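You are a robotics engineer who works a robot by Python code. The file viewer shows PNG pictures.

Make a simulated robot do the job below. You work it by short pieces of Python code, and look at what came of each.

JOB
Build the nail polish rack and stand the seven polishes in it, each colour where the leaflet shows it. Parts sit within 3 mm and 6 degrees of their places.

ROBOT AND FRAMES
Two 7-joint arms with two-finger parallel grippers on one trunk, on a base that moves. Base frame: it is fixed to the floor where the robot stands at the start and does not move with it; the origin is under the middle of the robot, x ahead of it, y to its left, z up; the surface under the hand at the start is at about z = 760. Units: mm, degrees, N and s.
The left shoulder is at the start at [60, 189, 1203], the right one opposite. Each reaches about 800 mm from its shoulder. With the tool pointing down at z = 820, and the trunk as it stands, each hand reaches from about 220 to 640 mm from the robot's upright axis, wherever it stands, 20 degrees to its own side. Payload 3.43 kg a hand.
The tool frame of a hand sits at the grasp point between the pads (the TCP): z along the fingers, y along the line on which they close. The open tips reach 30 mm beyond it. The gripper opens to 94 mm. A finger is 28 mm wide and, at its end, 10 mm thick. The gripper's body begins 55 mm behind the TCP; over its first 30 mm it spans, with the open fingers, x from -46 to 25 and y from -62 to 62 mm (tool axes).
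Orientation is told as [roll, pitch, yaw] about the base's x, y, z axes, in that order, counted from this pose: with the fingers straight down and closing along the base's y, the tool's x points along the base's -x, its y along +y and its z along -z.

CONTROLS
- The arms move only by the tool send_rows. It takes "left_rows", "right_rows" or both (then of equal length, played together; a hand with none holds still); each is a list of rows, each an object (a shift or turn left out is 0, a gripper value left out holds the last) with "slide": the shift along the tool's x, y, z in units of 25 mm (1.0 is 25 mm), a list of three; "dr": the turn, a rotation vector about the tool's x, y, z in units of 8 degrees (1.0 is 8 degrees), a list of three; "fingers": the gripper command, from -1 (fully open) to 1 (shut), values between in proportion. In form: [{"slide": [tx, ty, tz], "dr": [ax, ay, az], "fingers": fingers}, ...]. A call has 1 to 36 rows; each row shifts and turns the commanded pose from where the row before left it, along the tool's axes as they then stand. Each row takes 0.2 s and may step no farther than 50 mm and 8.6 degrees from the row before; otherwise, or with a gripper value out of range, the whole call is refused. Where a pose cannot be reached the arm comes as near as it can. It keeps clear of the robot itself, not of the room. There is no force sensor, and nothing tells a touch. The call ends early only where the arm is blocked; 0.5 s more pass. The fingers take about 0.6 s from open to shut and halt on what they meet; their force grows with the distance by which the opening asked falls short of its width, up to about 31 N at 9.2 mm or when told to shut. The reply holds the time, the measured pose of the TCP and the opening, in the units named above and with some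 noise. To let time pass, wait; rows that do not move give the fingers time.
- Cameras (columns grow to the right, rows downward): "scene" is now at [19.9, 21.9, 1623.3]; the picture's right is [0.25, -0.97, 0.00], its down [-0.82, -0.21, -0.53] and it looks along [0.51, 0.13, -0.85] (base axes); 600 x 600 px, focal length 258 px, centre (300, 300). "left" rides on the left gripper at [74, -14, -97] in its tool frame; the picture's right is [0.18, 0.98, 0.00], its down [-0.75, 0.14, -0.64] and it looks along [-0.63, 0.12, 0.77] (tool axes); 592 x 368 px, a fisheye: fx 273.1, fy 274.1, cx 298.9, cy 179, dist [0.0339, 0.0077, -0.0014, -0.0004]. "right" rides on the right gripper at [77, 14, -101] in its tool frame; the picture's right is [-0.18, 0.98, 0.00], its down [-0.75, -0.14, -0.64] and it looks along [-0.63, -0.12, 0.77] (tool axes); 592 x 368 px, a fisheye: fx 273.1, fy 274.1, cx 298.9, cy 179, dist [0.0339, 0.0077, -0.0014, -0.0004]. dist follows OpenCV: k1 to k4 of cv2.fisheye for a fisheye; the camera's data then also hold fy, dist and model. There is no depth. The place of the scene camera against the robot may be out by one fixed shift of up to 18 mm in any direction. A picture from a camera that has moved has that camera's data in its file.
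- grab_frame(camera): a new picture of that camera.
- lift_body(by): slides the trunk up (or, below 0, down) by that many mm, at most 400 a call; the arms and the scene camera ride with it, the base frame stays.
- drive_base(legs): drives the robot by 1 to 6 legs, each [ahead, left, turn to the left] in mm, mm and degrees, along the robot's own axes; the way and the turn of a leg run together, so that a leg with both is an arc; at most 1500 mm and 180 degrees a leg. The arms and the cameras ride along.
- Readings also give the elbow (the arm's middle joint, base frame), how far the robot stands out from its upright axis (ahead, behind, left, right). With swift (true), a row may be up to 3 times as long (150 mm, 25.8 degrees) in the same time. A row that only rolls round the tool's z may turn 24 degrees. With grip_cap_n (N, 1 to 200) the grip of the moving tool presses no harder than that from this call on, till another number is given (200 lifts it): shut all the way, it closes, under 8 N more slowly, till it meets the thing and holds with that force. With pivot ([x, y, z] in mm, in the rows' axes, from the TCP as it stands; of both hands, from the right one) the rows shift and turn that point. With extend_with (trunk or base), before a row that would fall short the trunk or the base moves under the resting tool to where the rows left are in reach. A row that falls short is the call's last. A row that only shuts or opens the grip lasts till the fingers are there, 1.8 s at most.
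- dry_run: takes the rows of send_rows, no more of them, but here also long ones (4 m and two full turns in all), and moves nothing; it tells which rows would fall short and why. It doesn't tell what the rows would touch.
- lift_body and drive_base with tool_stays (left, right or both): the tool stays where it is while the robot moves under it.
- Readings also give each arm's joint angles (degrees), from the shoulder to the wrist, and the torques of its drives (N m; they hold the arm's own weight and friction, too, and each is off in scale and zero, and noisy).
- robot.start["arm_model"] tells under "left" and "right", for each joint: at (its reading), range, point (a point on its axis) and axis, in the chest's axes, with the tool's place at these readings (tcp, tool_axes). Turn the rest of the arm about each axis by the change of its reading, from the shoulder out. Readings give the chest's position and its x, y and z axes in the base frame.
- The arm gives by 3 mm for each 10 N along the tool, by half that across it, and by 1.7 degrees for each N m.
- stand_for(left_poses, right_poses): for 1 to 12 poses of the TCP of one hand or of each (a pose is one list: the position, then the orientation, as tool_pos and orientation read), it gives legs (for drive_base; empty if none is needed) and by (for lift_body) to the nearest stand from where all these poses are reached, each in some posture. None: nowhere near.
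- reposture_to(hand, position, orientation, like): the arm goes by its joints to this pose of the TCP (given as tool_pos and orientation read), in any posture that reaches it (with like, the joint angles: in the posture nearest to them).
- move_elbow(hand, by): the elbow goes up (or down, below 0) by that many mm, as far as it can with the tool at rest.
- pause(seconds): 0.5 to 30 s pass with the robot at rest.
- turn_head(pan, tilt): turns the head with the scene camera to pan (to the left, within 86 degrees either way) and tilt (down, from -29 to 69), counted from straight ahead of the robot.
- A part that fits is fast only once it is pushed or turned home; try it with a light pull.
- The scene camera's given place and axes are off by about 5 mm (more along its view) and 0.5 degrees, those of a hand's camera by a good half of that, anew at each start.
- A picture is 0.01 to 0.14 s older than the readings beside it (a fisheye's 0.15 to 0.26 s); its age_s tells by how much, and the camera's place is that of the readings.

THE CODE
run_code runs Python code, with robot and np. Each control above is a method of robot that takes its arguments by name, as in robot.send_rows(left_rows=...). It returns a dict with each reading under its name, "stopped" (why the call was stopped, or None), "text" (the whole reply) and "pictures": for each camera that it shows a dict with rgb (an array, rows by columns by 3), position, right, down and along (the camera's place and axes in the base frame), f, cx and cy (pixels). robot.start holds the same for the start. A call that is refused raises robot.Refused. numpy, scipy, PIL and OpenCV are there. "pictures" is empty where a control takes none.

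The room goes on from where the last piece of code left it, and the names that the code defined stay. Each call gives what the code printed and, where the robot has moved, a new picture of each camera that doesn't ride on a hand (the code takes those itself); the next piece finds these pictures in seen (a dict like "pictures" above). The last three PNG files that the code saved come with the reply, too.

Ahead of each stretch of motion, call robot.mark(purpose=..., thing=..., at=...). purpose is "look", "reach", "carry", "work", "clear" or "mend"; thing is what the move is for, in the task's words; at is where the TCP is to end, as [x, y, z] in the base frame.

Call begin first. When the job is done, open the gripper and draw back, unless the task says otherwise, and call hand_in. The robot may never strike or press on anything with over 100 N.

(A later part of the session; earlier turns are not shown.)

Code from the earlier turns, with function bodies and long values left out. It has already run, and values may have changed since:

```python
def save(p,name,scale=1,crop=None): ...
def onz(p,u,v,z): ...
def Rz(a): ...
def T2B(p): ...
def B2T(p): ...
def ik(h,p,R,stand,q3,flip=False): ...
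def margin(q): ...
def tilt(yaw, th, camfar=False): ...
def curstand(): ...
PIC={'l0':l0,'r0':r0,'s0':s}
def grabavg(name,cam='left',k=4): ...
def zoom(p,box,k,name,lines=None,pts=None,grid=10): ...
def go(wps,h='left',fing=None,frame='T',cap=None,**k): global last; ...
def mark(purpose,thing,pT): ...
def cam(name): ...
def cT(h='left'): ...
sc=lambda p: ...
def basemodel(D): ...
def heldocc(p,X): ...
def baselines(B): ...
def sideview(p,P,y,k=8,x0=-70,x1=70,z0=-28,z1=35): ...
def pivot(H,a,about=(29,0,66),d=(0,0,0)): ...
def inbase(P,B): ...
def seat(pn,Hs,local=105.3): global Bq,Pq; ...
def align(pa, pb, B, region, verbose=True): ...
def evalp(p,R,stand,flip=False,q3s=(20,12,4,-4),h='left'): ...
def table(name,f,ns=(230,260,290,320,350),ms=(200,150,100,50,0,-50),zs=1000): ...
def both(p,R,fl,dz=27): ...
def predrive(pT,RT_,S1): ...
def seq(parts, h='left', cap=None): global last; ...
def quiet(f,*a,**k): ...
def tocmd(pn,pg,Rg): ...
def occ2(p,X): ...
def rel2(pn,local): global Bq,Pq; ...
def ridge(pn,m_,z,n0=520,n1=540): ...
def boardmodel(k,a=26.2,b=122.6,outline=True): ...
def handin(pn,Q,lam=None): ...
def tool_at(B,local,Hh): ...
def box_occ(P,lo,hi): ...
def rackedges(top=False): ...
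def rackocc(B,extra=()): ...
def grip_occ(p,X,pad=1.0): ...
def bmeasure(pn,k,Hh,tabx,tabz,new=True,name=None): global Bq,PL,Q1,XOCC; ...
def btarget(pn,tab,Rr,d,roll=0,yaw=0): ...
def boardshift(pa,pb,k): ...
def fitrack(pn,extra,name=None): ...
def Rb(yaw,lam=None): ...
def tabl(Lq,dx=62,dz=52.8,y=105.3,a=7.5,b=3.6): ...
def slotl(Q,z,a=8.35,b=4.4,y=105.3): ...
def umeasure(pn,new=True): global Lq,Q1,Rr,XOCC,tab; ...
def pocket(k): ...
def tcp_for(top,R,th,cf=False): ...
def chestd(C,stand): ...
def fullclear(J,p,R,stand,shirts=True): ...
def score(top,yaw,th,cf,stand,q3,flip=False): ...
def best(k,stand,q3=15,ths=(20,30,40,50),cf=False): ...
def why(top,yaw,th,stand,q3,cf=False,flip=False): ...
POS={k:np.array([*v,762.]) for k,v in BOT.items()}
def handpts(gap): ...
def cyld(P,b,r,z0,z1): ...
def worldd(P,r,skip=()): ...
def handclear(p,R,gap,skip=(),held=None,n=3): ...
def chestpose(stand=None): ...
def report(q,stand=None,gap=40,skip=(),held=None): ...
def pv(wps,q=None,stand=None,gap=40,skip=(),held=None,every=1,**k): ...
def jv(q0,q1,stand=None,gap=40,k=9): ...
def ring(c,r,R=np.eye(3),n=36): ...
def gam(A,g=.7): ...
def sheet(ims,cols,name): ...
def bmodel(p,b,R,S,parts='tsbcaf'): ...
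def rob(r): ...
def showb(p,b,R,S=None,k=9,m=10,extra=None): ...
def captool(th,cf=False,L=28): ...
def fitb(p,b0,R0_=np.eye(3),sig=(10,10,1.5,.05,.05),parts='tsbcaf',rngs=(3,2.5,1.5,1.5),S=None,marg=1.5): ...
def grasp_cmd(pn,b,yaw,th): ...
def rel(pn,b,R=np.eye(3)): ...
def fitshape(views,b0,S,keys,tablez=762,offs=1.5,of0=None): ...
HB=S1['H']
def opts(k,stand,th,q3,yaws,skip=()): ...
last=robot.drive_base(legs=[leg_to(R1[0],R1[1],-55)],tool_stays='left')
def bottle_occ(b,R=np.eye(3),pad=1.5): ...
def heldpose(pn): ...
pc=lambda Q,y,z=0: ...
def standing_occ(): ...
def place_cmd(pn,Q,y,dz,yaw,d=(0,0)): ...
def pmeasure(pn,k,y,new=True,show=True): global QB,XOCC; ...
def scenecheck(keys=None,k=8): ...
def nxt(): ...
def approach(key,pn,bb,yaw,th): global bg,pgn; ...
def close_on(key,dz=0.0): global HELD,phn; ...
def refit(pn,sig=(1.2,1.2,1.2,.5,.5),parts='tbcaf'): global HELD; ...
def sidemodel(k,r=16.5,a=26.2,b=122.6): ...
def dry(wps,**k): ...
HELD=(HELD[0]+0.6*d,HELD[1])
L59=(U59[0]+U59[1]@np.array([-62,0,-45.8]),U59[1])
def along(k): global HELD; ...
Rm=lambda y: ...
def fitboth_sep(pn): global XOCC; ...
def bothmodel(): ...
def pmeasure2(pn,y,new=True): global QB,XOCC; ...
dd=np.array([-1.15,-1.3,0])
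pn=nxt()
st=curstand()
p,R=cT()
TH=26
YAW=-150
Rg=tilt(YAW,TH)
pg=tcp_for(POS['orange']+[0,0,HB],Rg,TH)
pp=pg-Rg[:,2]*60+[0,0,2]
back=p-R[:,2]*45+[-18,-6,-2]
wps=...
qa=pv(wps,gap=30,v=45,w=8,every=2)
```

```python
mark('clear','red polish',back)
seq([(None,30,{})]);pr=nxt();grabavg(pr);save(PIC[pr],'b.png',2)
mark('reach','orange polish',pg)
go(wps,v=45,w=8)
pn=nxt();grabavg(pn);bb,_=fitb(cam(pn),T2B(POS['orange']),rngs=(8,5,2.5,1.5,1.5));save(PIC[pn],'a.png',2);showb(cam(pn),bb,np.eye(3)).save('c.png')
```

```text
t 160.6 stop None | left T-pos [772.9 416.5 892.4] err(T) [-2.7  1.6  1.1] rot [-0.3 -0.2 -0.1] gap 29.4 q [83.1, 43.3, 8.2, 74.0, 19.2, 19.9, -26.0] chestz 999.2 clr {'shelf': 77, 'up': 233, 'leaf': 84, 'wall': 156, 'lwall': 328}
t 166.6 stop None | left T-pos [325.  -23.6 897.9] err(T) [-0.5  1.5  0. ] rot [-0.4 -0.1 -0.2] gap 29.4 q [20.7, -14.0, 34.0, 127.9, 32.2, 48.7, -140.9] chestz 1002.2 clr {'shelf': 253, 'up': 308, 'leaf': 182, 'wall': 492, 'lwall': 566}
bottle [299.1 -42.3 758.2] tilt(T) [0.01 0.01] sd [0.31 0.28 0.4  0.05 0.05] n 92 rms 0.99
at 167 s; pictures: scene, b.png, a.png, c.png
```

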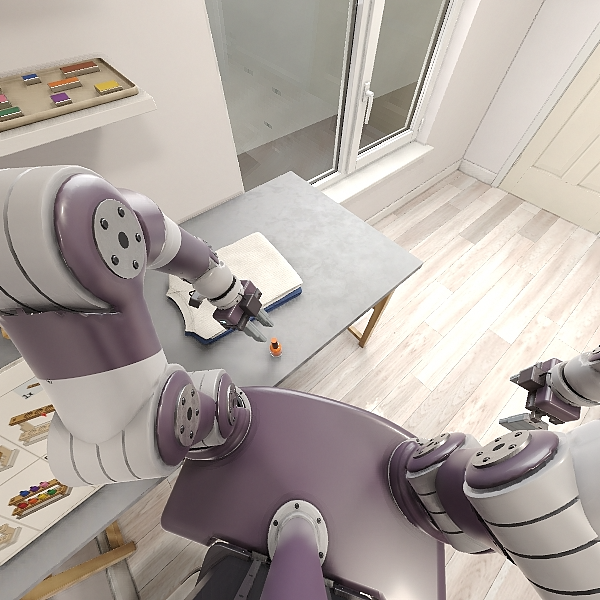

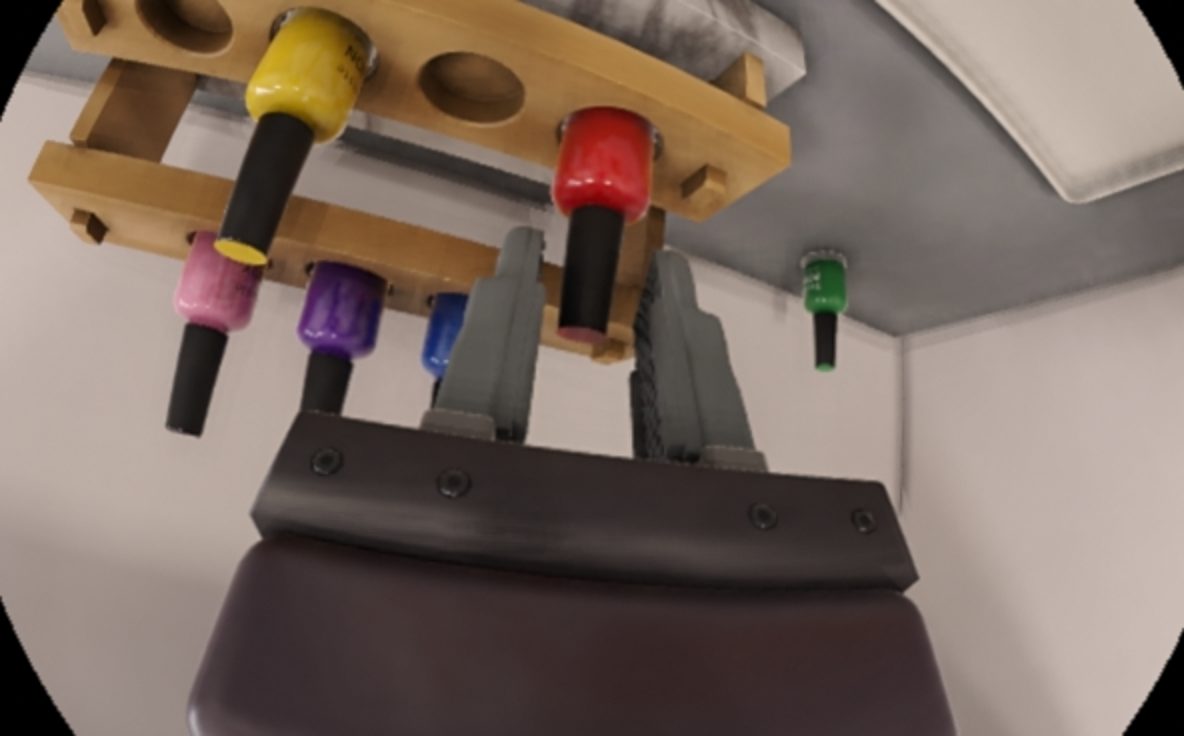

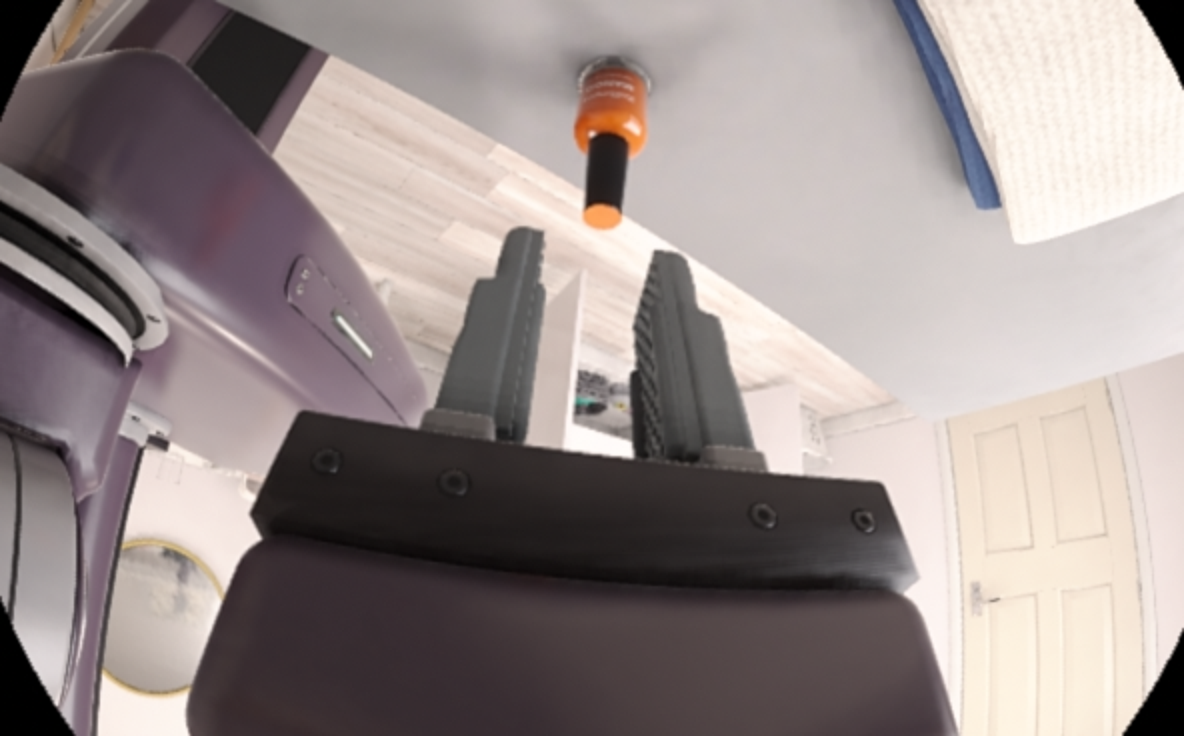

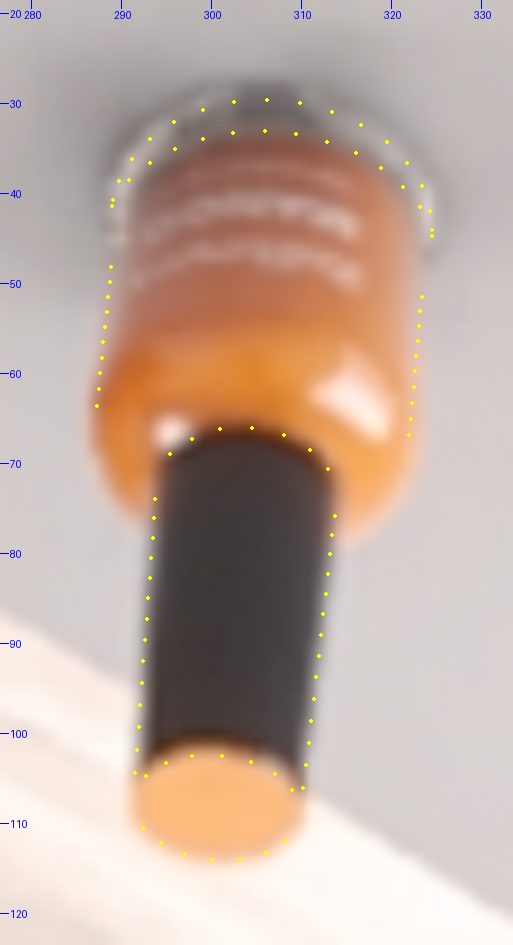

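```python
v=cam(pn)['position']-bb;bb2=bb+v*(760.8-bb[2])/v[2];print(B2T(bb2))
approach('orange',pn,bb2,YAW,TH)
```

```text
[300.68914992 -41.11235029 760.8       ]
0 [323. -28. 886.] q[  19  -12   36  127   34   46 -141] shelf 257 leaf 182 chest 50 {'shirt': 71, 'table': 93, 'leaf': 237} 
4 [308. -39. 841.] q[  14   -8   44  124   43   37 -148] shelf 274 leaf 182 chest 51 {'table': 47, 'shirt': 59, 'leaf': 249} 
t 168.1 stop None | left T-pos [305.9 -38.1 841.8] err(T) [-1.6  1.3  1.3] rot [-0.2 -0.3 -0.1] gap 29.4 q [14.4, -8.1, 43.8, 125.9, 44.3, 36.0, -149.3] chestz 1006.3 clr {'shelf': 276, 'up': 304, 'leaf': 184, 'wall': 510, 'lwall': 575}
bottle [299.3 -42.4 761.7] tilt(T) [0.01 0.01] sd [0.19 0.17 0.17 0.05 0.05] n 95 rms 0.94
l91 (array([-3.44818816, -1.34239108,  6.87332786]), array([0.43366619, 0.00257745, 0.90106992]))
at 168 s; pictures: scene, a.png, c.png
```

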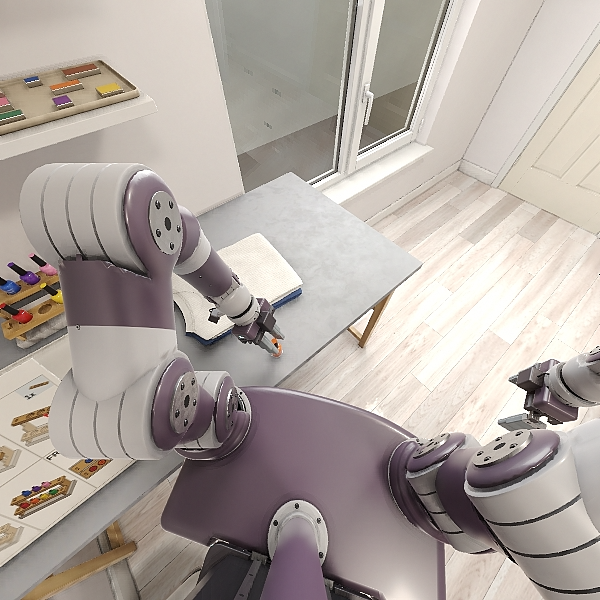

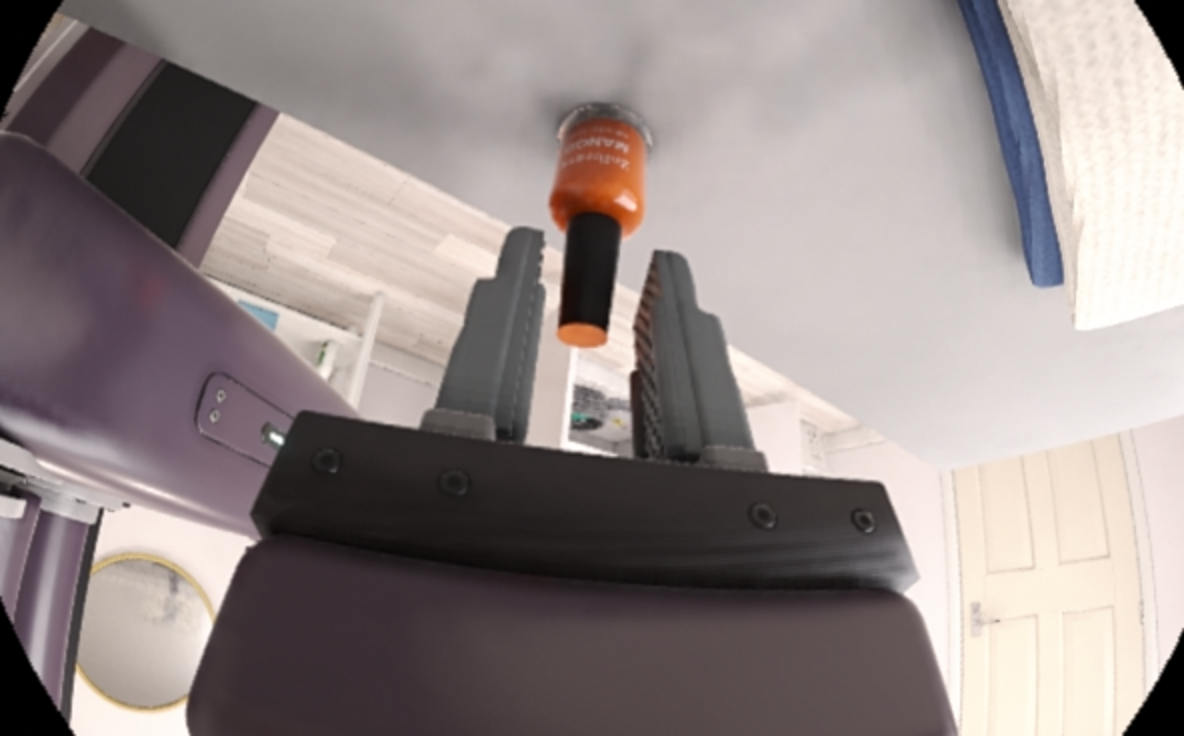

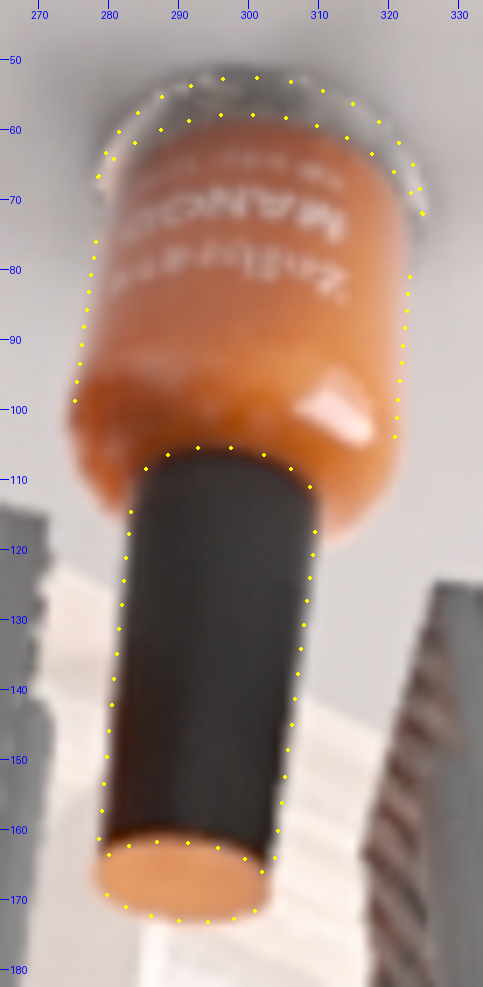

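```python
pre=rel(pgn,bg);close_on('orange')
hv=place_cmd('l59',L59,23,7,8);hv=(hv[0]+[-0.3,-1.3,0],hv[1]);p,R=cT();print(hv[0])
Rm=lambda y:Rz(y-8)@hv[1]
wps=[(p+[14,4,52],R,25),(np.array([430,-22,925.]),Rm(-115)),(np.array([570,65,928.]),Rm(-65)),(np.array([675,260,925.]),Rm(-15)),(np.array([722,358,918.]),Rm(6)),(hv[0]+[-22,-2,6],hv[1],28),(hv[0],hv[1],12)]
pv(wps,gap=14,held=HELD,v=45,w=8)
```

```text
t 168.7 stop None | left T-pos [306.3 -34.9 842.1] err(T) [-0.5  3.3  1.6] rot [-0.3 -0.3 -0.1] gap 14.2 q [14.5, -8.5, 43.9, 126.2, 44.5, 36.0, -149.6] chestz 1006.4 clr {'shelf': 277, 'up': 305, 'leaf': 185, 'wall': 511, 'lwall': 574}
bottle [298.9 -41.4 760.3] tilt(T) [ 0.27 -0.07] sd [0.25 0.25 0.43 0.36 0.33] n 58 rms 1.06
foot in tool [29.21  0.19 74.74] -> [29.85 -0.13 75.65] top [-2.59  0.06  7.69] axis [ 0.431 -0.003  0.902]
[779.88499937 371.63878061 908.54788447]
0 [310. -37. 853.] q[  15   -8   41  126   42   38 -147] shelf 271 leaf 185 chest 49 {'table': 9, 'shirt': 70, 'leaf': 246} 
1 [317. -35. 876.] q[  17  -10   37  127   37   43 -142] shelf 264 leaf 185 chest 51 {'table': 33, 'shirt': 64, 'leaf': 244} 
2 [329. -33. 895.] q[  20  -11   34  127   34   46 -139] shelf 250 leaf 185 chest 56 {'table': 51, 'shirt': 52, 'leaf': 237} 
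3 [354. -30. 902.] q[  25  -10   32  126   35   47 -136] shelf 231 leaf 185 chest 65 {'shirt': 28, 'table': 59, 'leaf': 222} 
4 [379. -28. 910.] q[  29   -9   31  124   35   47 -132] shelf 214 leaf 185 chest 75 {'shirt': 16, 'table': 66, 'leaf': 209} 
5 [404. -25. 917.] q[  32   -8   30  122   36   47 -128] shelf 197 leaf 185 chest 89 {'shirt': 24, 'table': 74, 'leaf': 199} 
6 [429. -22. 925.] q[  35   -7   28  120   36   47 -123] shelf 181 leaf 185 chest 104 {'shirt': 31, 'table': 81, 'leaf': 192} 
7 [452.  -8. 925.] q[  40   -6   28  119   37   46 -120] shelf 171 leaf 178 chest 113 {'shirt': 32, 'table': 82, 'leaf': 175} 
8 [474.   5. 926.] q[  44   -5   28  118   38   45 -117] shelf 162 leaf 164 chest 123 {'shirt': 32, 'table': 82, 'leaf': 161} 
9 [496.  19. 926.] q[  47   -4   27  117   39   43 -113] shelf 153 leaf 153 chest 137 {'shirt': 33, 'table': 83, 'leaf': 150} 
10 [519.  33. 927.] q[  50   -2   27  115   40   42 -109] shelf 144 leaf 145 chest 152 {'shirt': 33, 'table': 83, 'leaf': 142} 
11 [541.  47. 927.] q[  52   -1   26  114   40   40 -104] shelf 135 leaf 139 chest 169 {'shirt': 34, 'table': 84, 'leaf': 136} 
12 [563.  61. 928.] q[ 54   1  25 112  41  38 -98] shelf 126 leaf 136 chest 187 {'shirt': 34, 'table': 84, 'leaf': 133} 
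13 [582.  87. 928.] q[ 58   3  25 110  40  36 -94] shelf 120 leaf 123 chest 199 {'shirt': 34, 'table': 84, 'leaf': 120} 
14 [598. 118. 927.] q[ 62   5  24 109  40  35 -90] shelf 115 leaf 109 chest 211 {'shirt': 33, 'table': 83, 'leaf': 106} 
15 [615. 149. 927.] q[ 66   7  23 107  39  34 -85] shelf 109 leaf 99 chest 225 {'shirt': 33, 'table': 83, 'leaf': 96} 
16 [632. 180. 926.] q[ 69  10  22 105  38  32 -80] shelf 103 leaf 94 chest 240 {'shirt': 45, 'table': 82, 'tray': 88} 
17 [648. 211. 926.] q[ 71  13  20 102  36  31 -73] shelf 96 leaf 93 chest 257 {'tray': 67, 'shirt': 71, 'table': 82} 
18 [665. 242. 925.] q[ 74  17  18  99  33  30 -64] shelf 88 leaf 97 chest 273 {'tray': 59, 'rack': 78, 'table': 81} 
19 [682. 275. 924.] q[ 76  21  16  95  28  29 -55] shelf 79 leaf 106 chest 276 {'tray': 57, 'rack': 61, 'table': 80} 
20 [700. 313. 921.] q[ 78  26  13  90  23  29 -45] shelf 70 leaf 116 chest 279 {'rack': 42, 'yellow': 53, 'tray': 54} 
21 [718. 350. 919.] q[ 80  32  11  84  17  31 -34] shelf 61 leaf 120 chest 282 {'rack': 25, 'yellow': 38, 'tray': 53} 
22 [742. 365. 916.] q[ 80  38   8  77  14  33 -28] shelf 51 leaf 117 chest 284 {'rack': 11, 'yellow': 26, 'red': 35} 
23 [763. 370. 913.] q[ 80  43   6  71  12  36 -25] shelf 44 leaf 100 chest 284 {'rack': 8, 'yellow': 20, 'red': 21} 
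24 [774. 371. 910.] q[ 79  46   5  67  11  38 -24] shelf 43 leaf 90 chest 284 {'rack': 5, 'yellow': 17, 'red': 18} 
25 [780. 372. 909.] q[ 79  47   4  66  11  38 -23] shelf 42 leaf 85 chest 284 {'rack': 3, 'red': 16, 'yellow': 17}
at 169 s; pictures: scene, c.png
```

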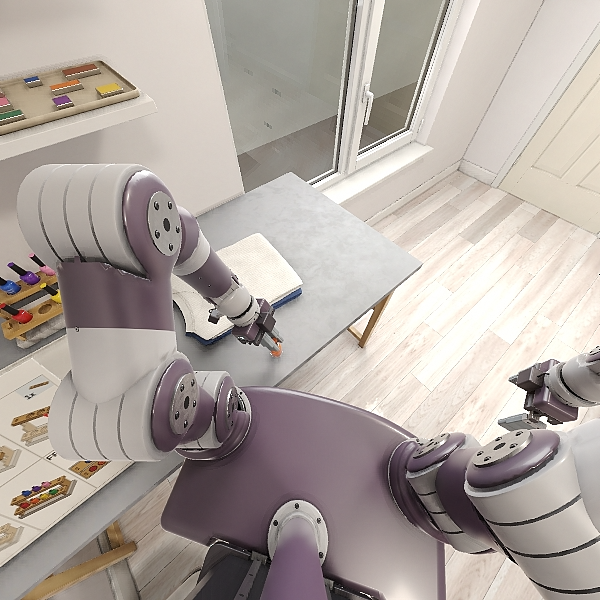

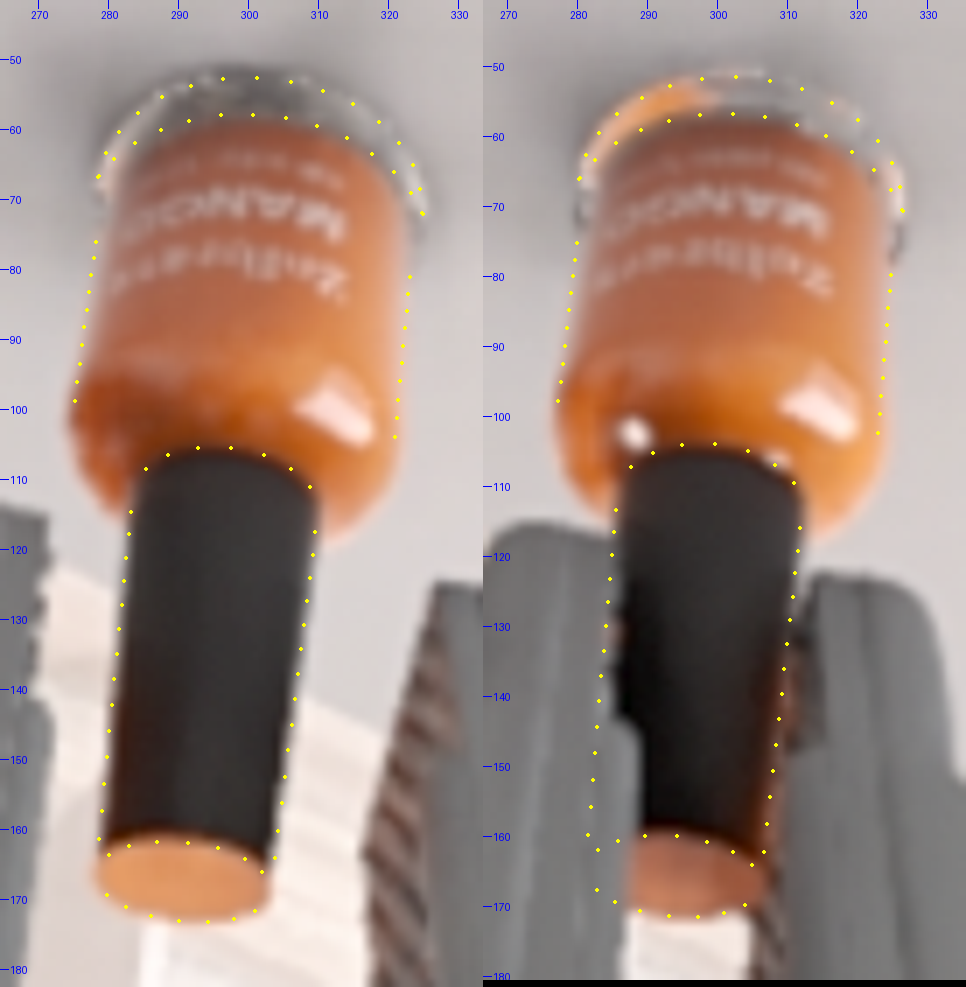

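```python
mark('carry','orange polish',hv[0]+[0,0,-16])
go(wps,v=45,w=8);pn=nxt();pmeasure2(pn,23)
```

```text
t 174.7 stop None | left T-pos [777.6 374.2 909.7] err(T) [-2.3  2.5  1.2] rot [-0.2  0.1 -0.1] gap 14.2 q [79.4, 44.8, 6.8, 64.9, 11.3, 39.3, -23.6] chestz 1000.6 clr {'shelf': 43, 'up': 218, 'leaf': 85, 'wall': 145, 'lwall': 362}
flat [784.08 349.79 821.32] [0.47 0.01 0.85] sd [0.09 0.08 0.09 0.05 0.09 0.05] 250 rms 0.7
foot - pocket [-0.48  0.49  6.31] torq [0.95, -17.87, -13.8, -6.3, 0.2, -0.39, 0.13]
at 175 s; pictures: scene, fit.png, a.png
```

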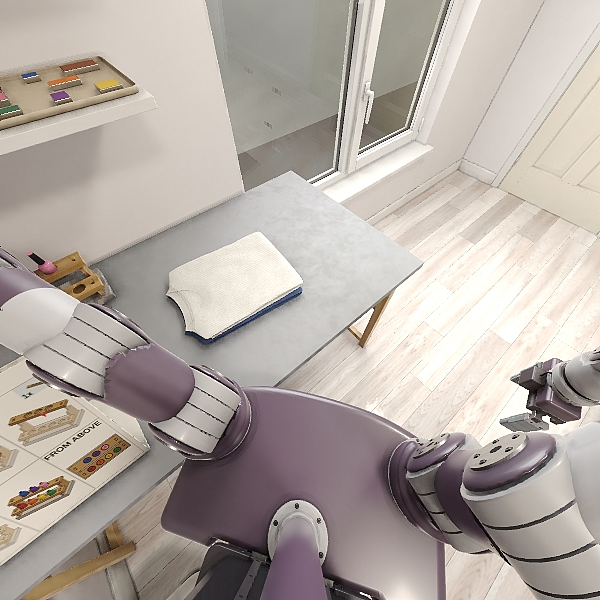

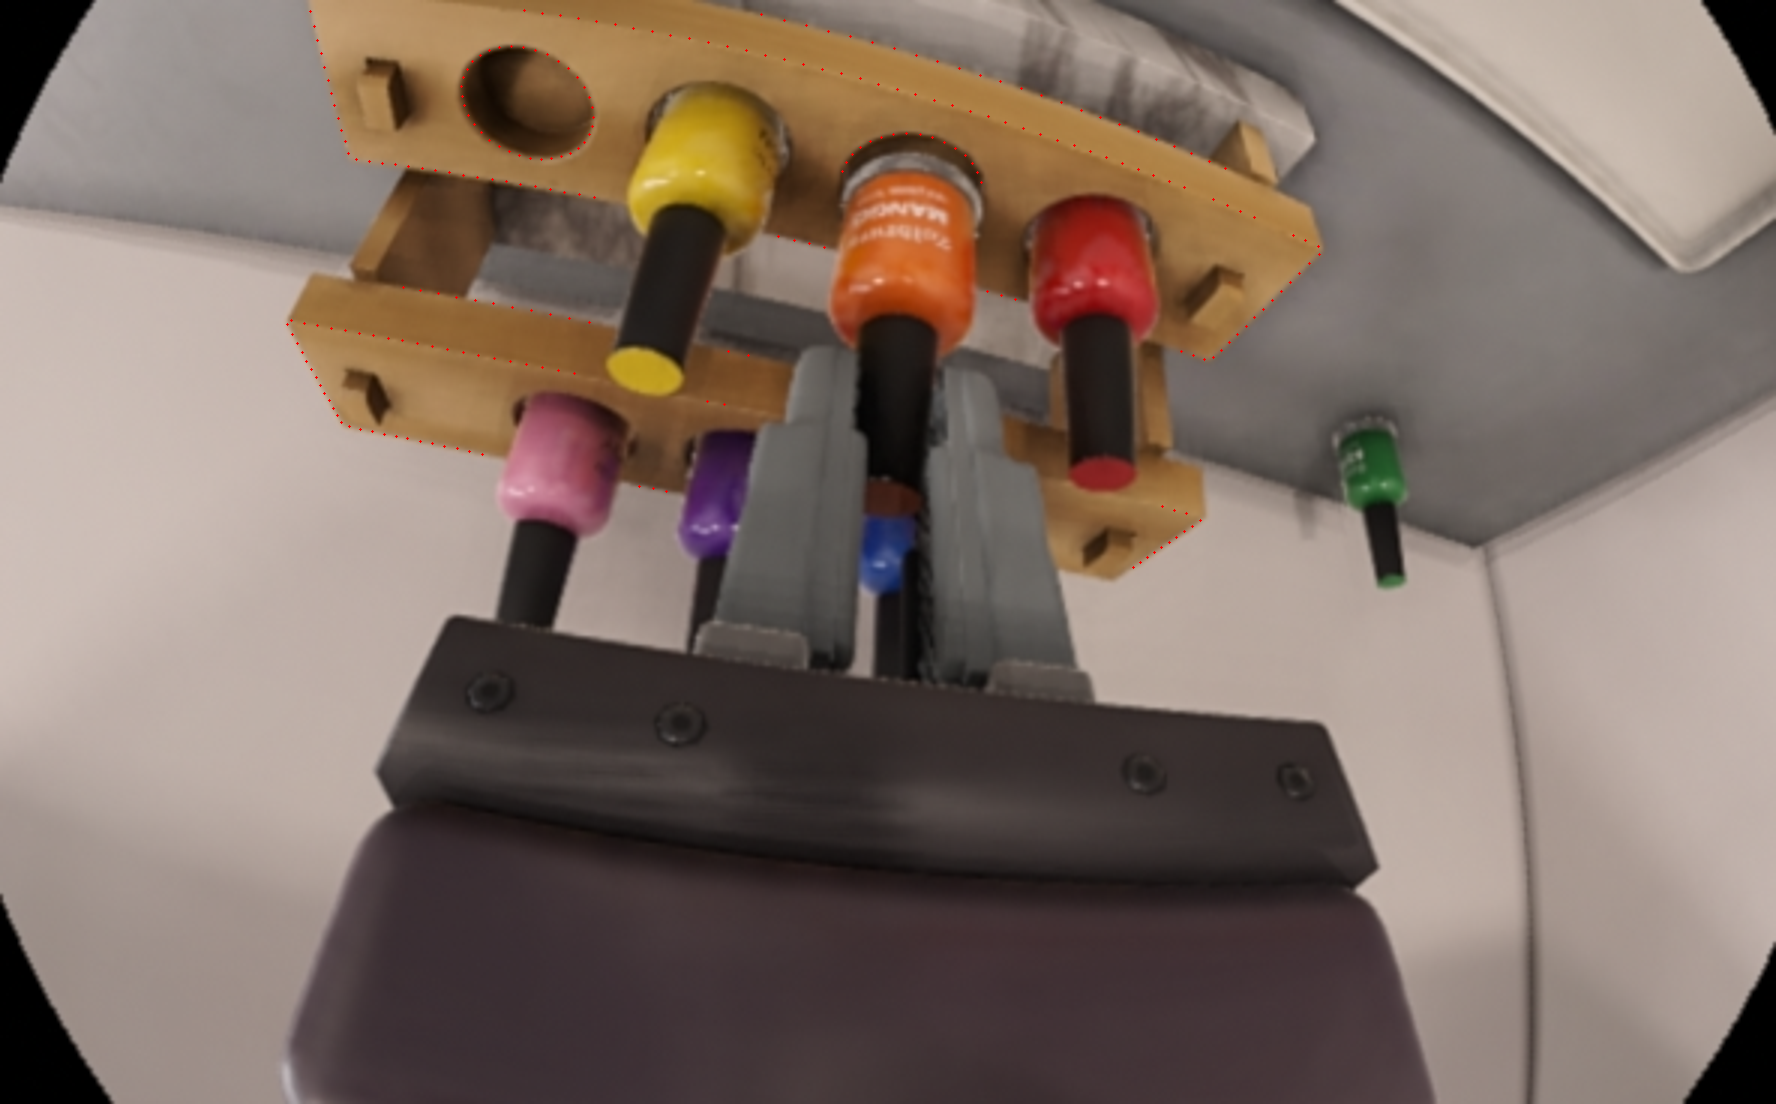

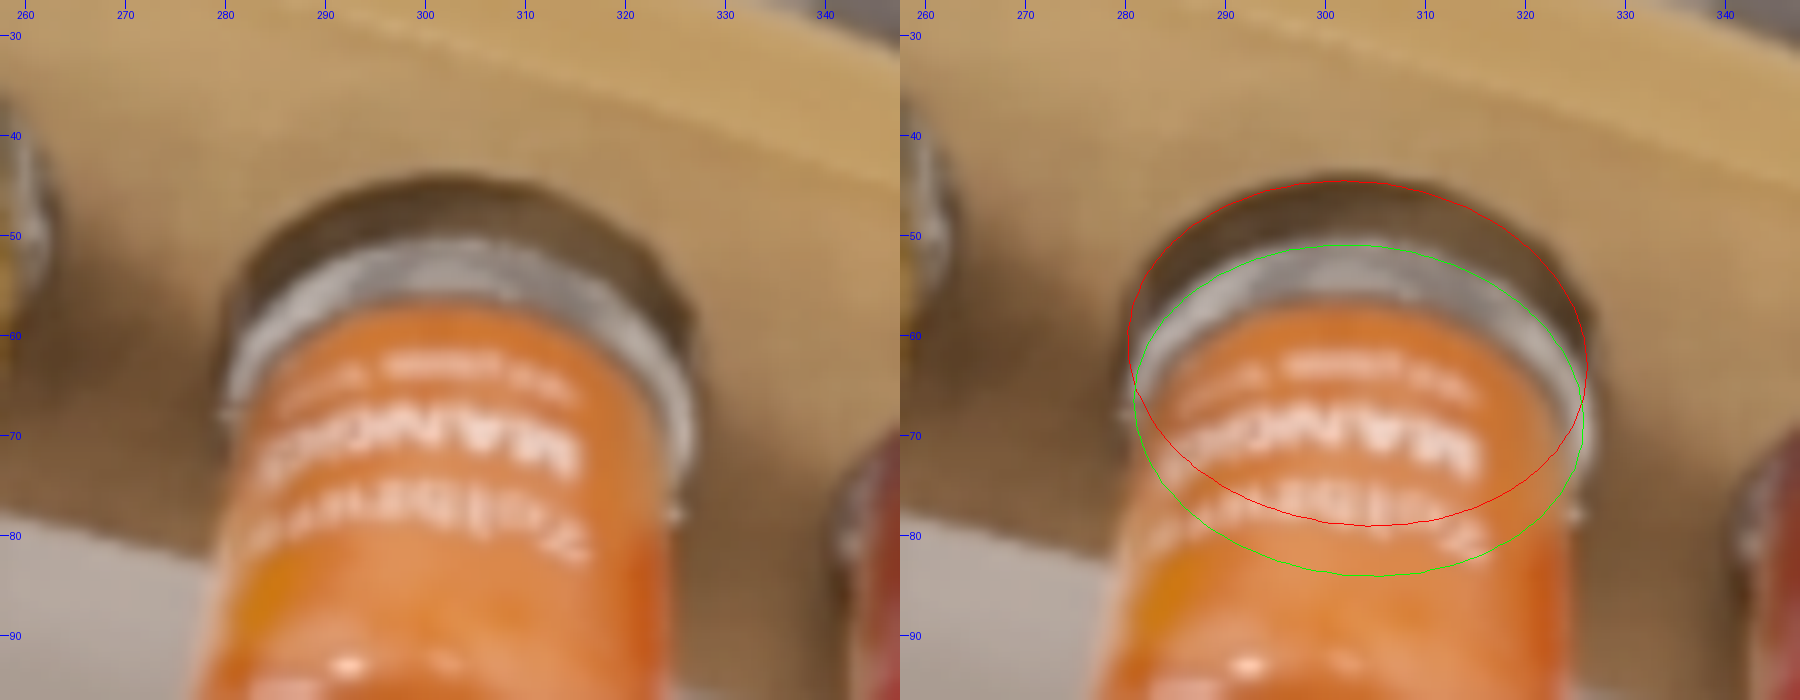

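```python
p,R=cT();dd=np.array([0.5,-0.5,0])
go([(p+dd+[0,0,-3.3],R,2),(p+dd+[0,0,-9.8],R,2.2)],ease=False)
pn=nxt();pmeasure2(pn,23)
```

```text
t 176.0 stop None | left T-pos [779.7 372.2 898. ] err(T) [-0.7  1.1 -0.7] rot [-0.2  0.1 -0.1] gap 14.2 q [79.4, 45.3, 7.5, 65.2, 11.7, 37.8, -24.1] chestz 1000.6 clr {'shelf': 50, 'up': 223, 'leaf': 81, 'wall': 144, 'lwall': 362}
flat [783.81 349.65 822.13] [0.39 0.01 1.01] sd [0.09 0.11 0.1  0.06 0.09 0.06] 251 rms 0.7
foot - pocket [-0.18  0.2  -3.5 ] torq [1.14, -17.91, -13.5, -6.22, 0.23, -0.41, 0.12]
at 176 s; pictures: scene, fit.png, a.png
```

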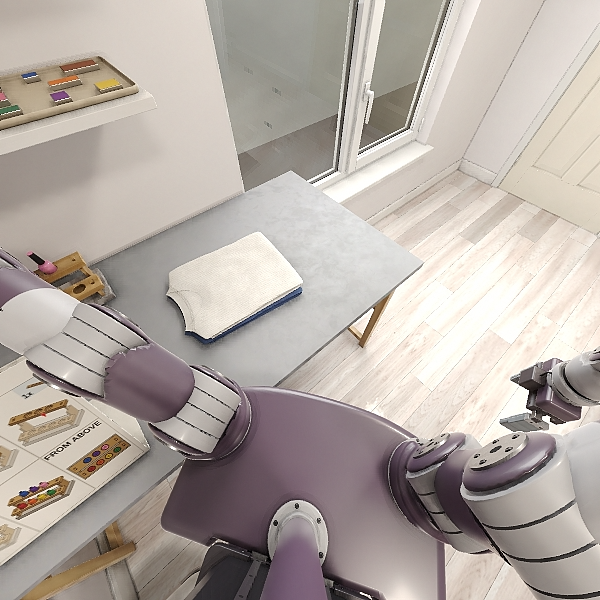

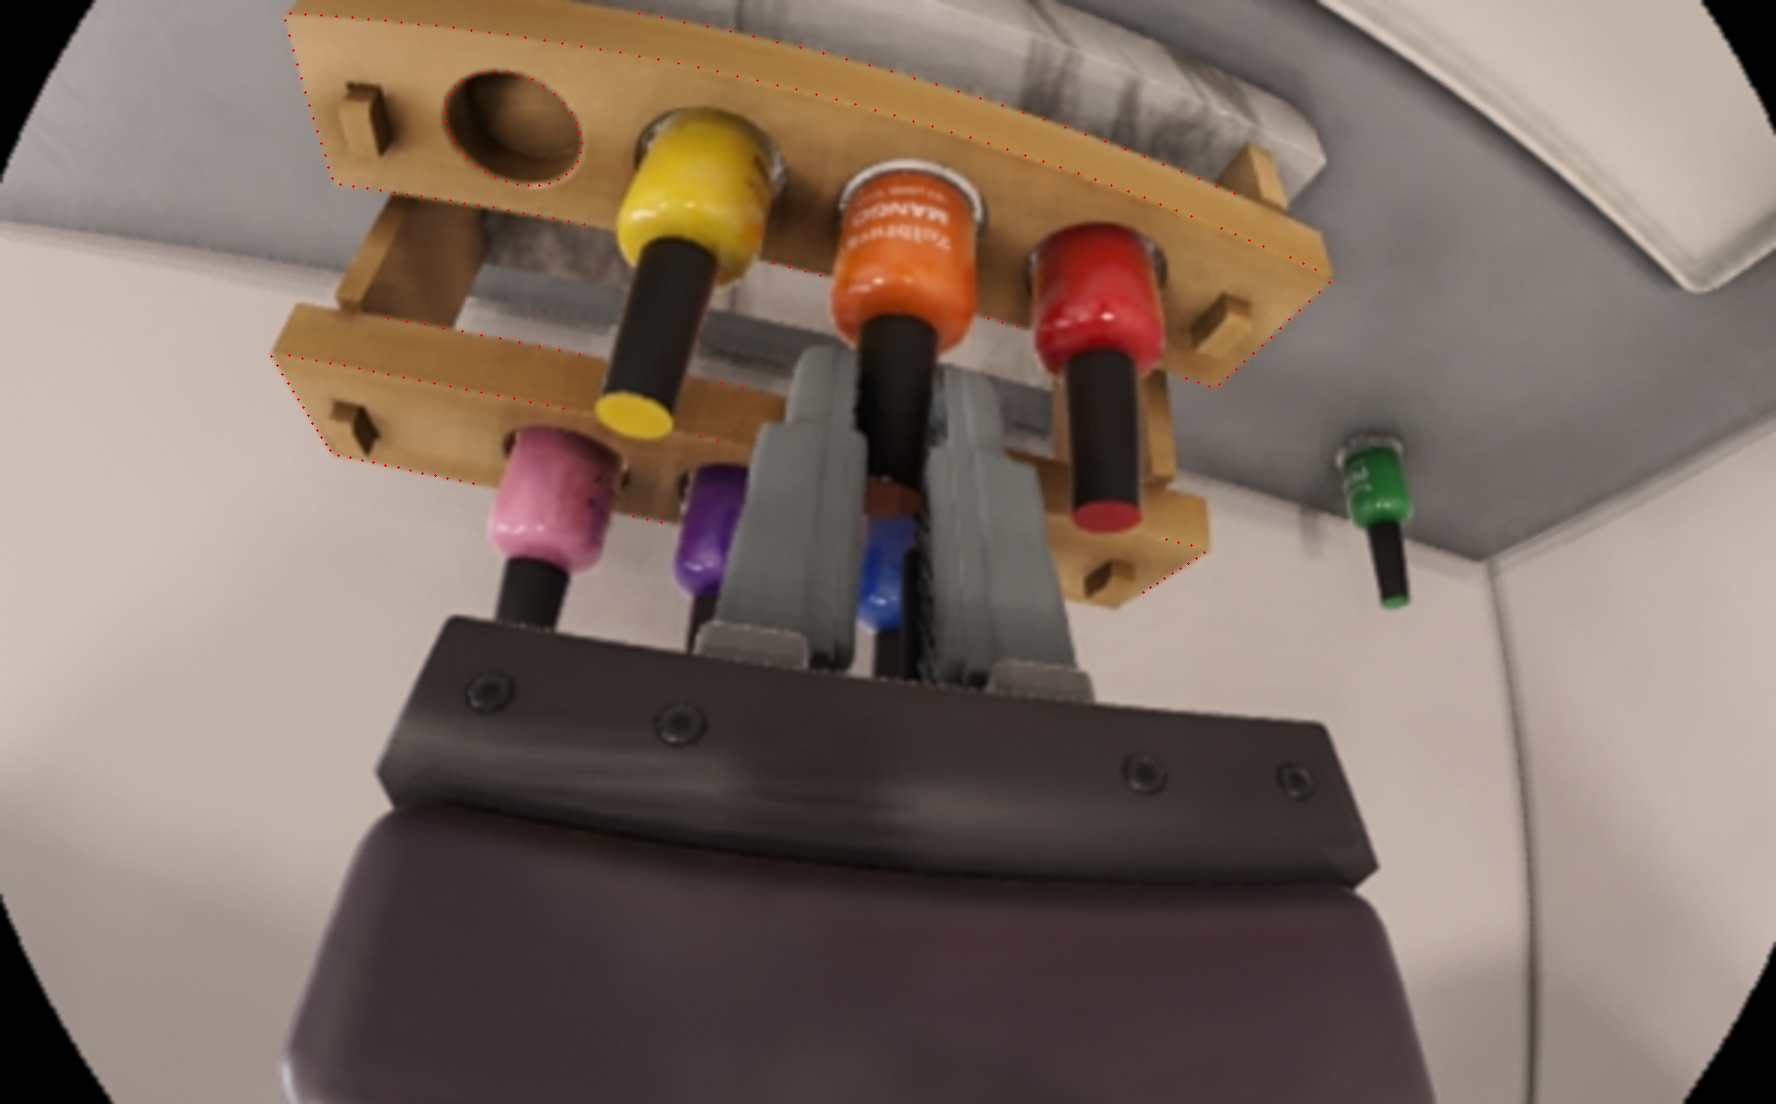

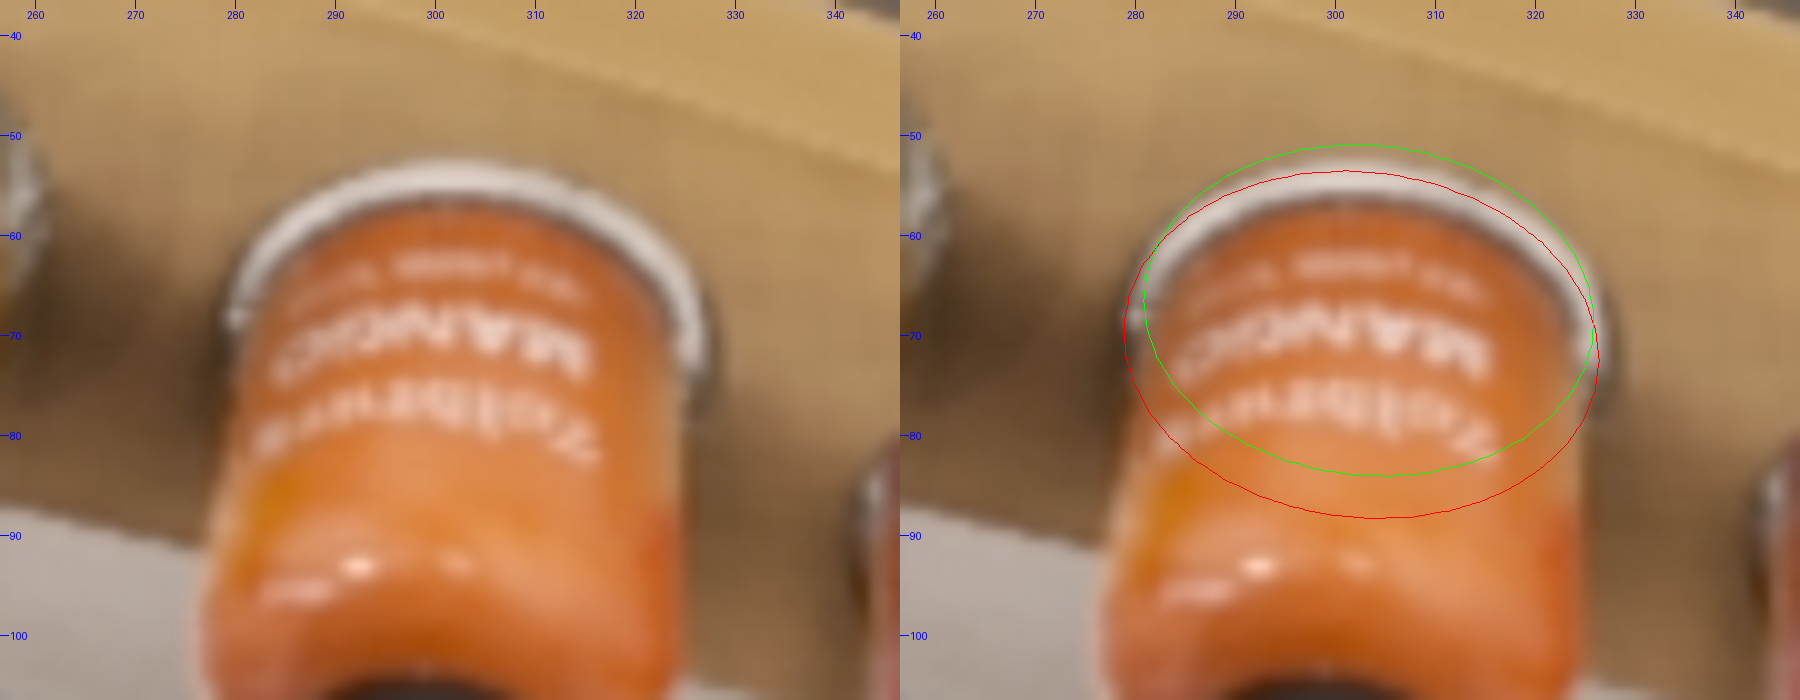

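```python
p,R=cT();go([(p+[0,0,-7],R,1.8)],ease=False)
pn=nxt();pmeasure2(pn,23);POS['orange']=pocket('orange')-[0,0,9.3]
bgr,_=fitb(cam(pn),T2B(POS['green']),rngs=(6,4,2.5,1.5,1.5))
print([k for k in last if k not in('pictures','text')]);print({k:last[k] for k in last if 'out' in k or 'stand' in k})
S_=sc(seen['scene'])
for nm,uv,z in(('leg foot L',(133,548),0),('leg L2',(60,590),0),('leg R foot',(362,348),0),('shirt nl',(203,343),775),('shirt collar',(186,331),795),('shirt far l',(167,292),795)): print(nm,B2T(onz(S_,*uv,z)).round())
zoom(S_,(0,440,200,600),6,'b.png',grid=20)
```

```text
t 177.0 stop None | left T-pos [777.8 372.8 893.8] err(T) [-2.5  1.7  2.1] rot [-0.3 -0.  -0. ] gap 14.2 q [79.5, 45.5, 7.9, 65.4, 12.0, 37.0, -24.5] chestz 1000.7 clr {'shelf': 53, 'up': 226, 'leaf': 80, 'wall': 145, 'lwall': 362}
flat [784.59 349.35 821.99] [ 0.3  -0.15  0.98] sd [0.09 0.11 0.09 0.05 0.09 0.06] 256 rms 0.76
foot - pocket [-0.12  0.42 -9.74] torq [1.22, -15.75, -11.43, -5.48, 0.01, -0.21, 0.13]
bottle [882.4 628.5 761.3] tilt(T) [-0.02  0.01] sd [0.6  0.95 0.46 0.05 0.05] n 98 rms 0.81
['stopped', 't', 'left_tool_pos', 'left_orientation', 'left_finger_gap', 'left_joint angles', 'left_joint torques', 'left_elbow', 'right_tool_pos', 'right_orientation', 'right_finger_gap', 'right_joint angles', 'right_joint torques', 'right_elbow', "left joints allow a turn about the tool's z of", 'trunk travel left (down, up)', 'robot x, y, heading', 'stands out', 'chest position', 'chest axes', 'head pan, tilt']
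{"left joints allow a turn about the tool's z of": [140.0, -190.0], 'stands out': [313.0, 263.0, 806.0, 475.0]}
leg foot L [279. 793.   0.]
leg L2 [ 345. 1053.    0.]
leg R foot [ 256. -560.    0.]
shirt nl [439.  97. 775.]
shirt collar [488. 114. 795.]
shirt far l [640.  97. 795.]
at 177 s; pictures: scene, fit.png, a.png, b.png
```

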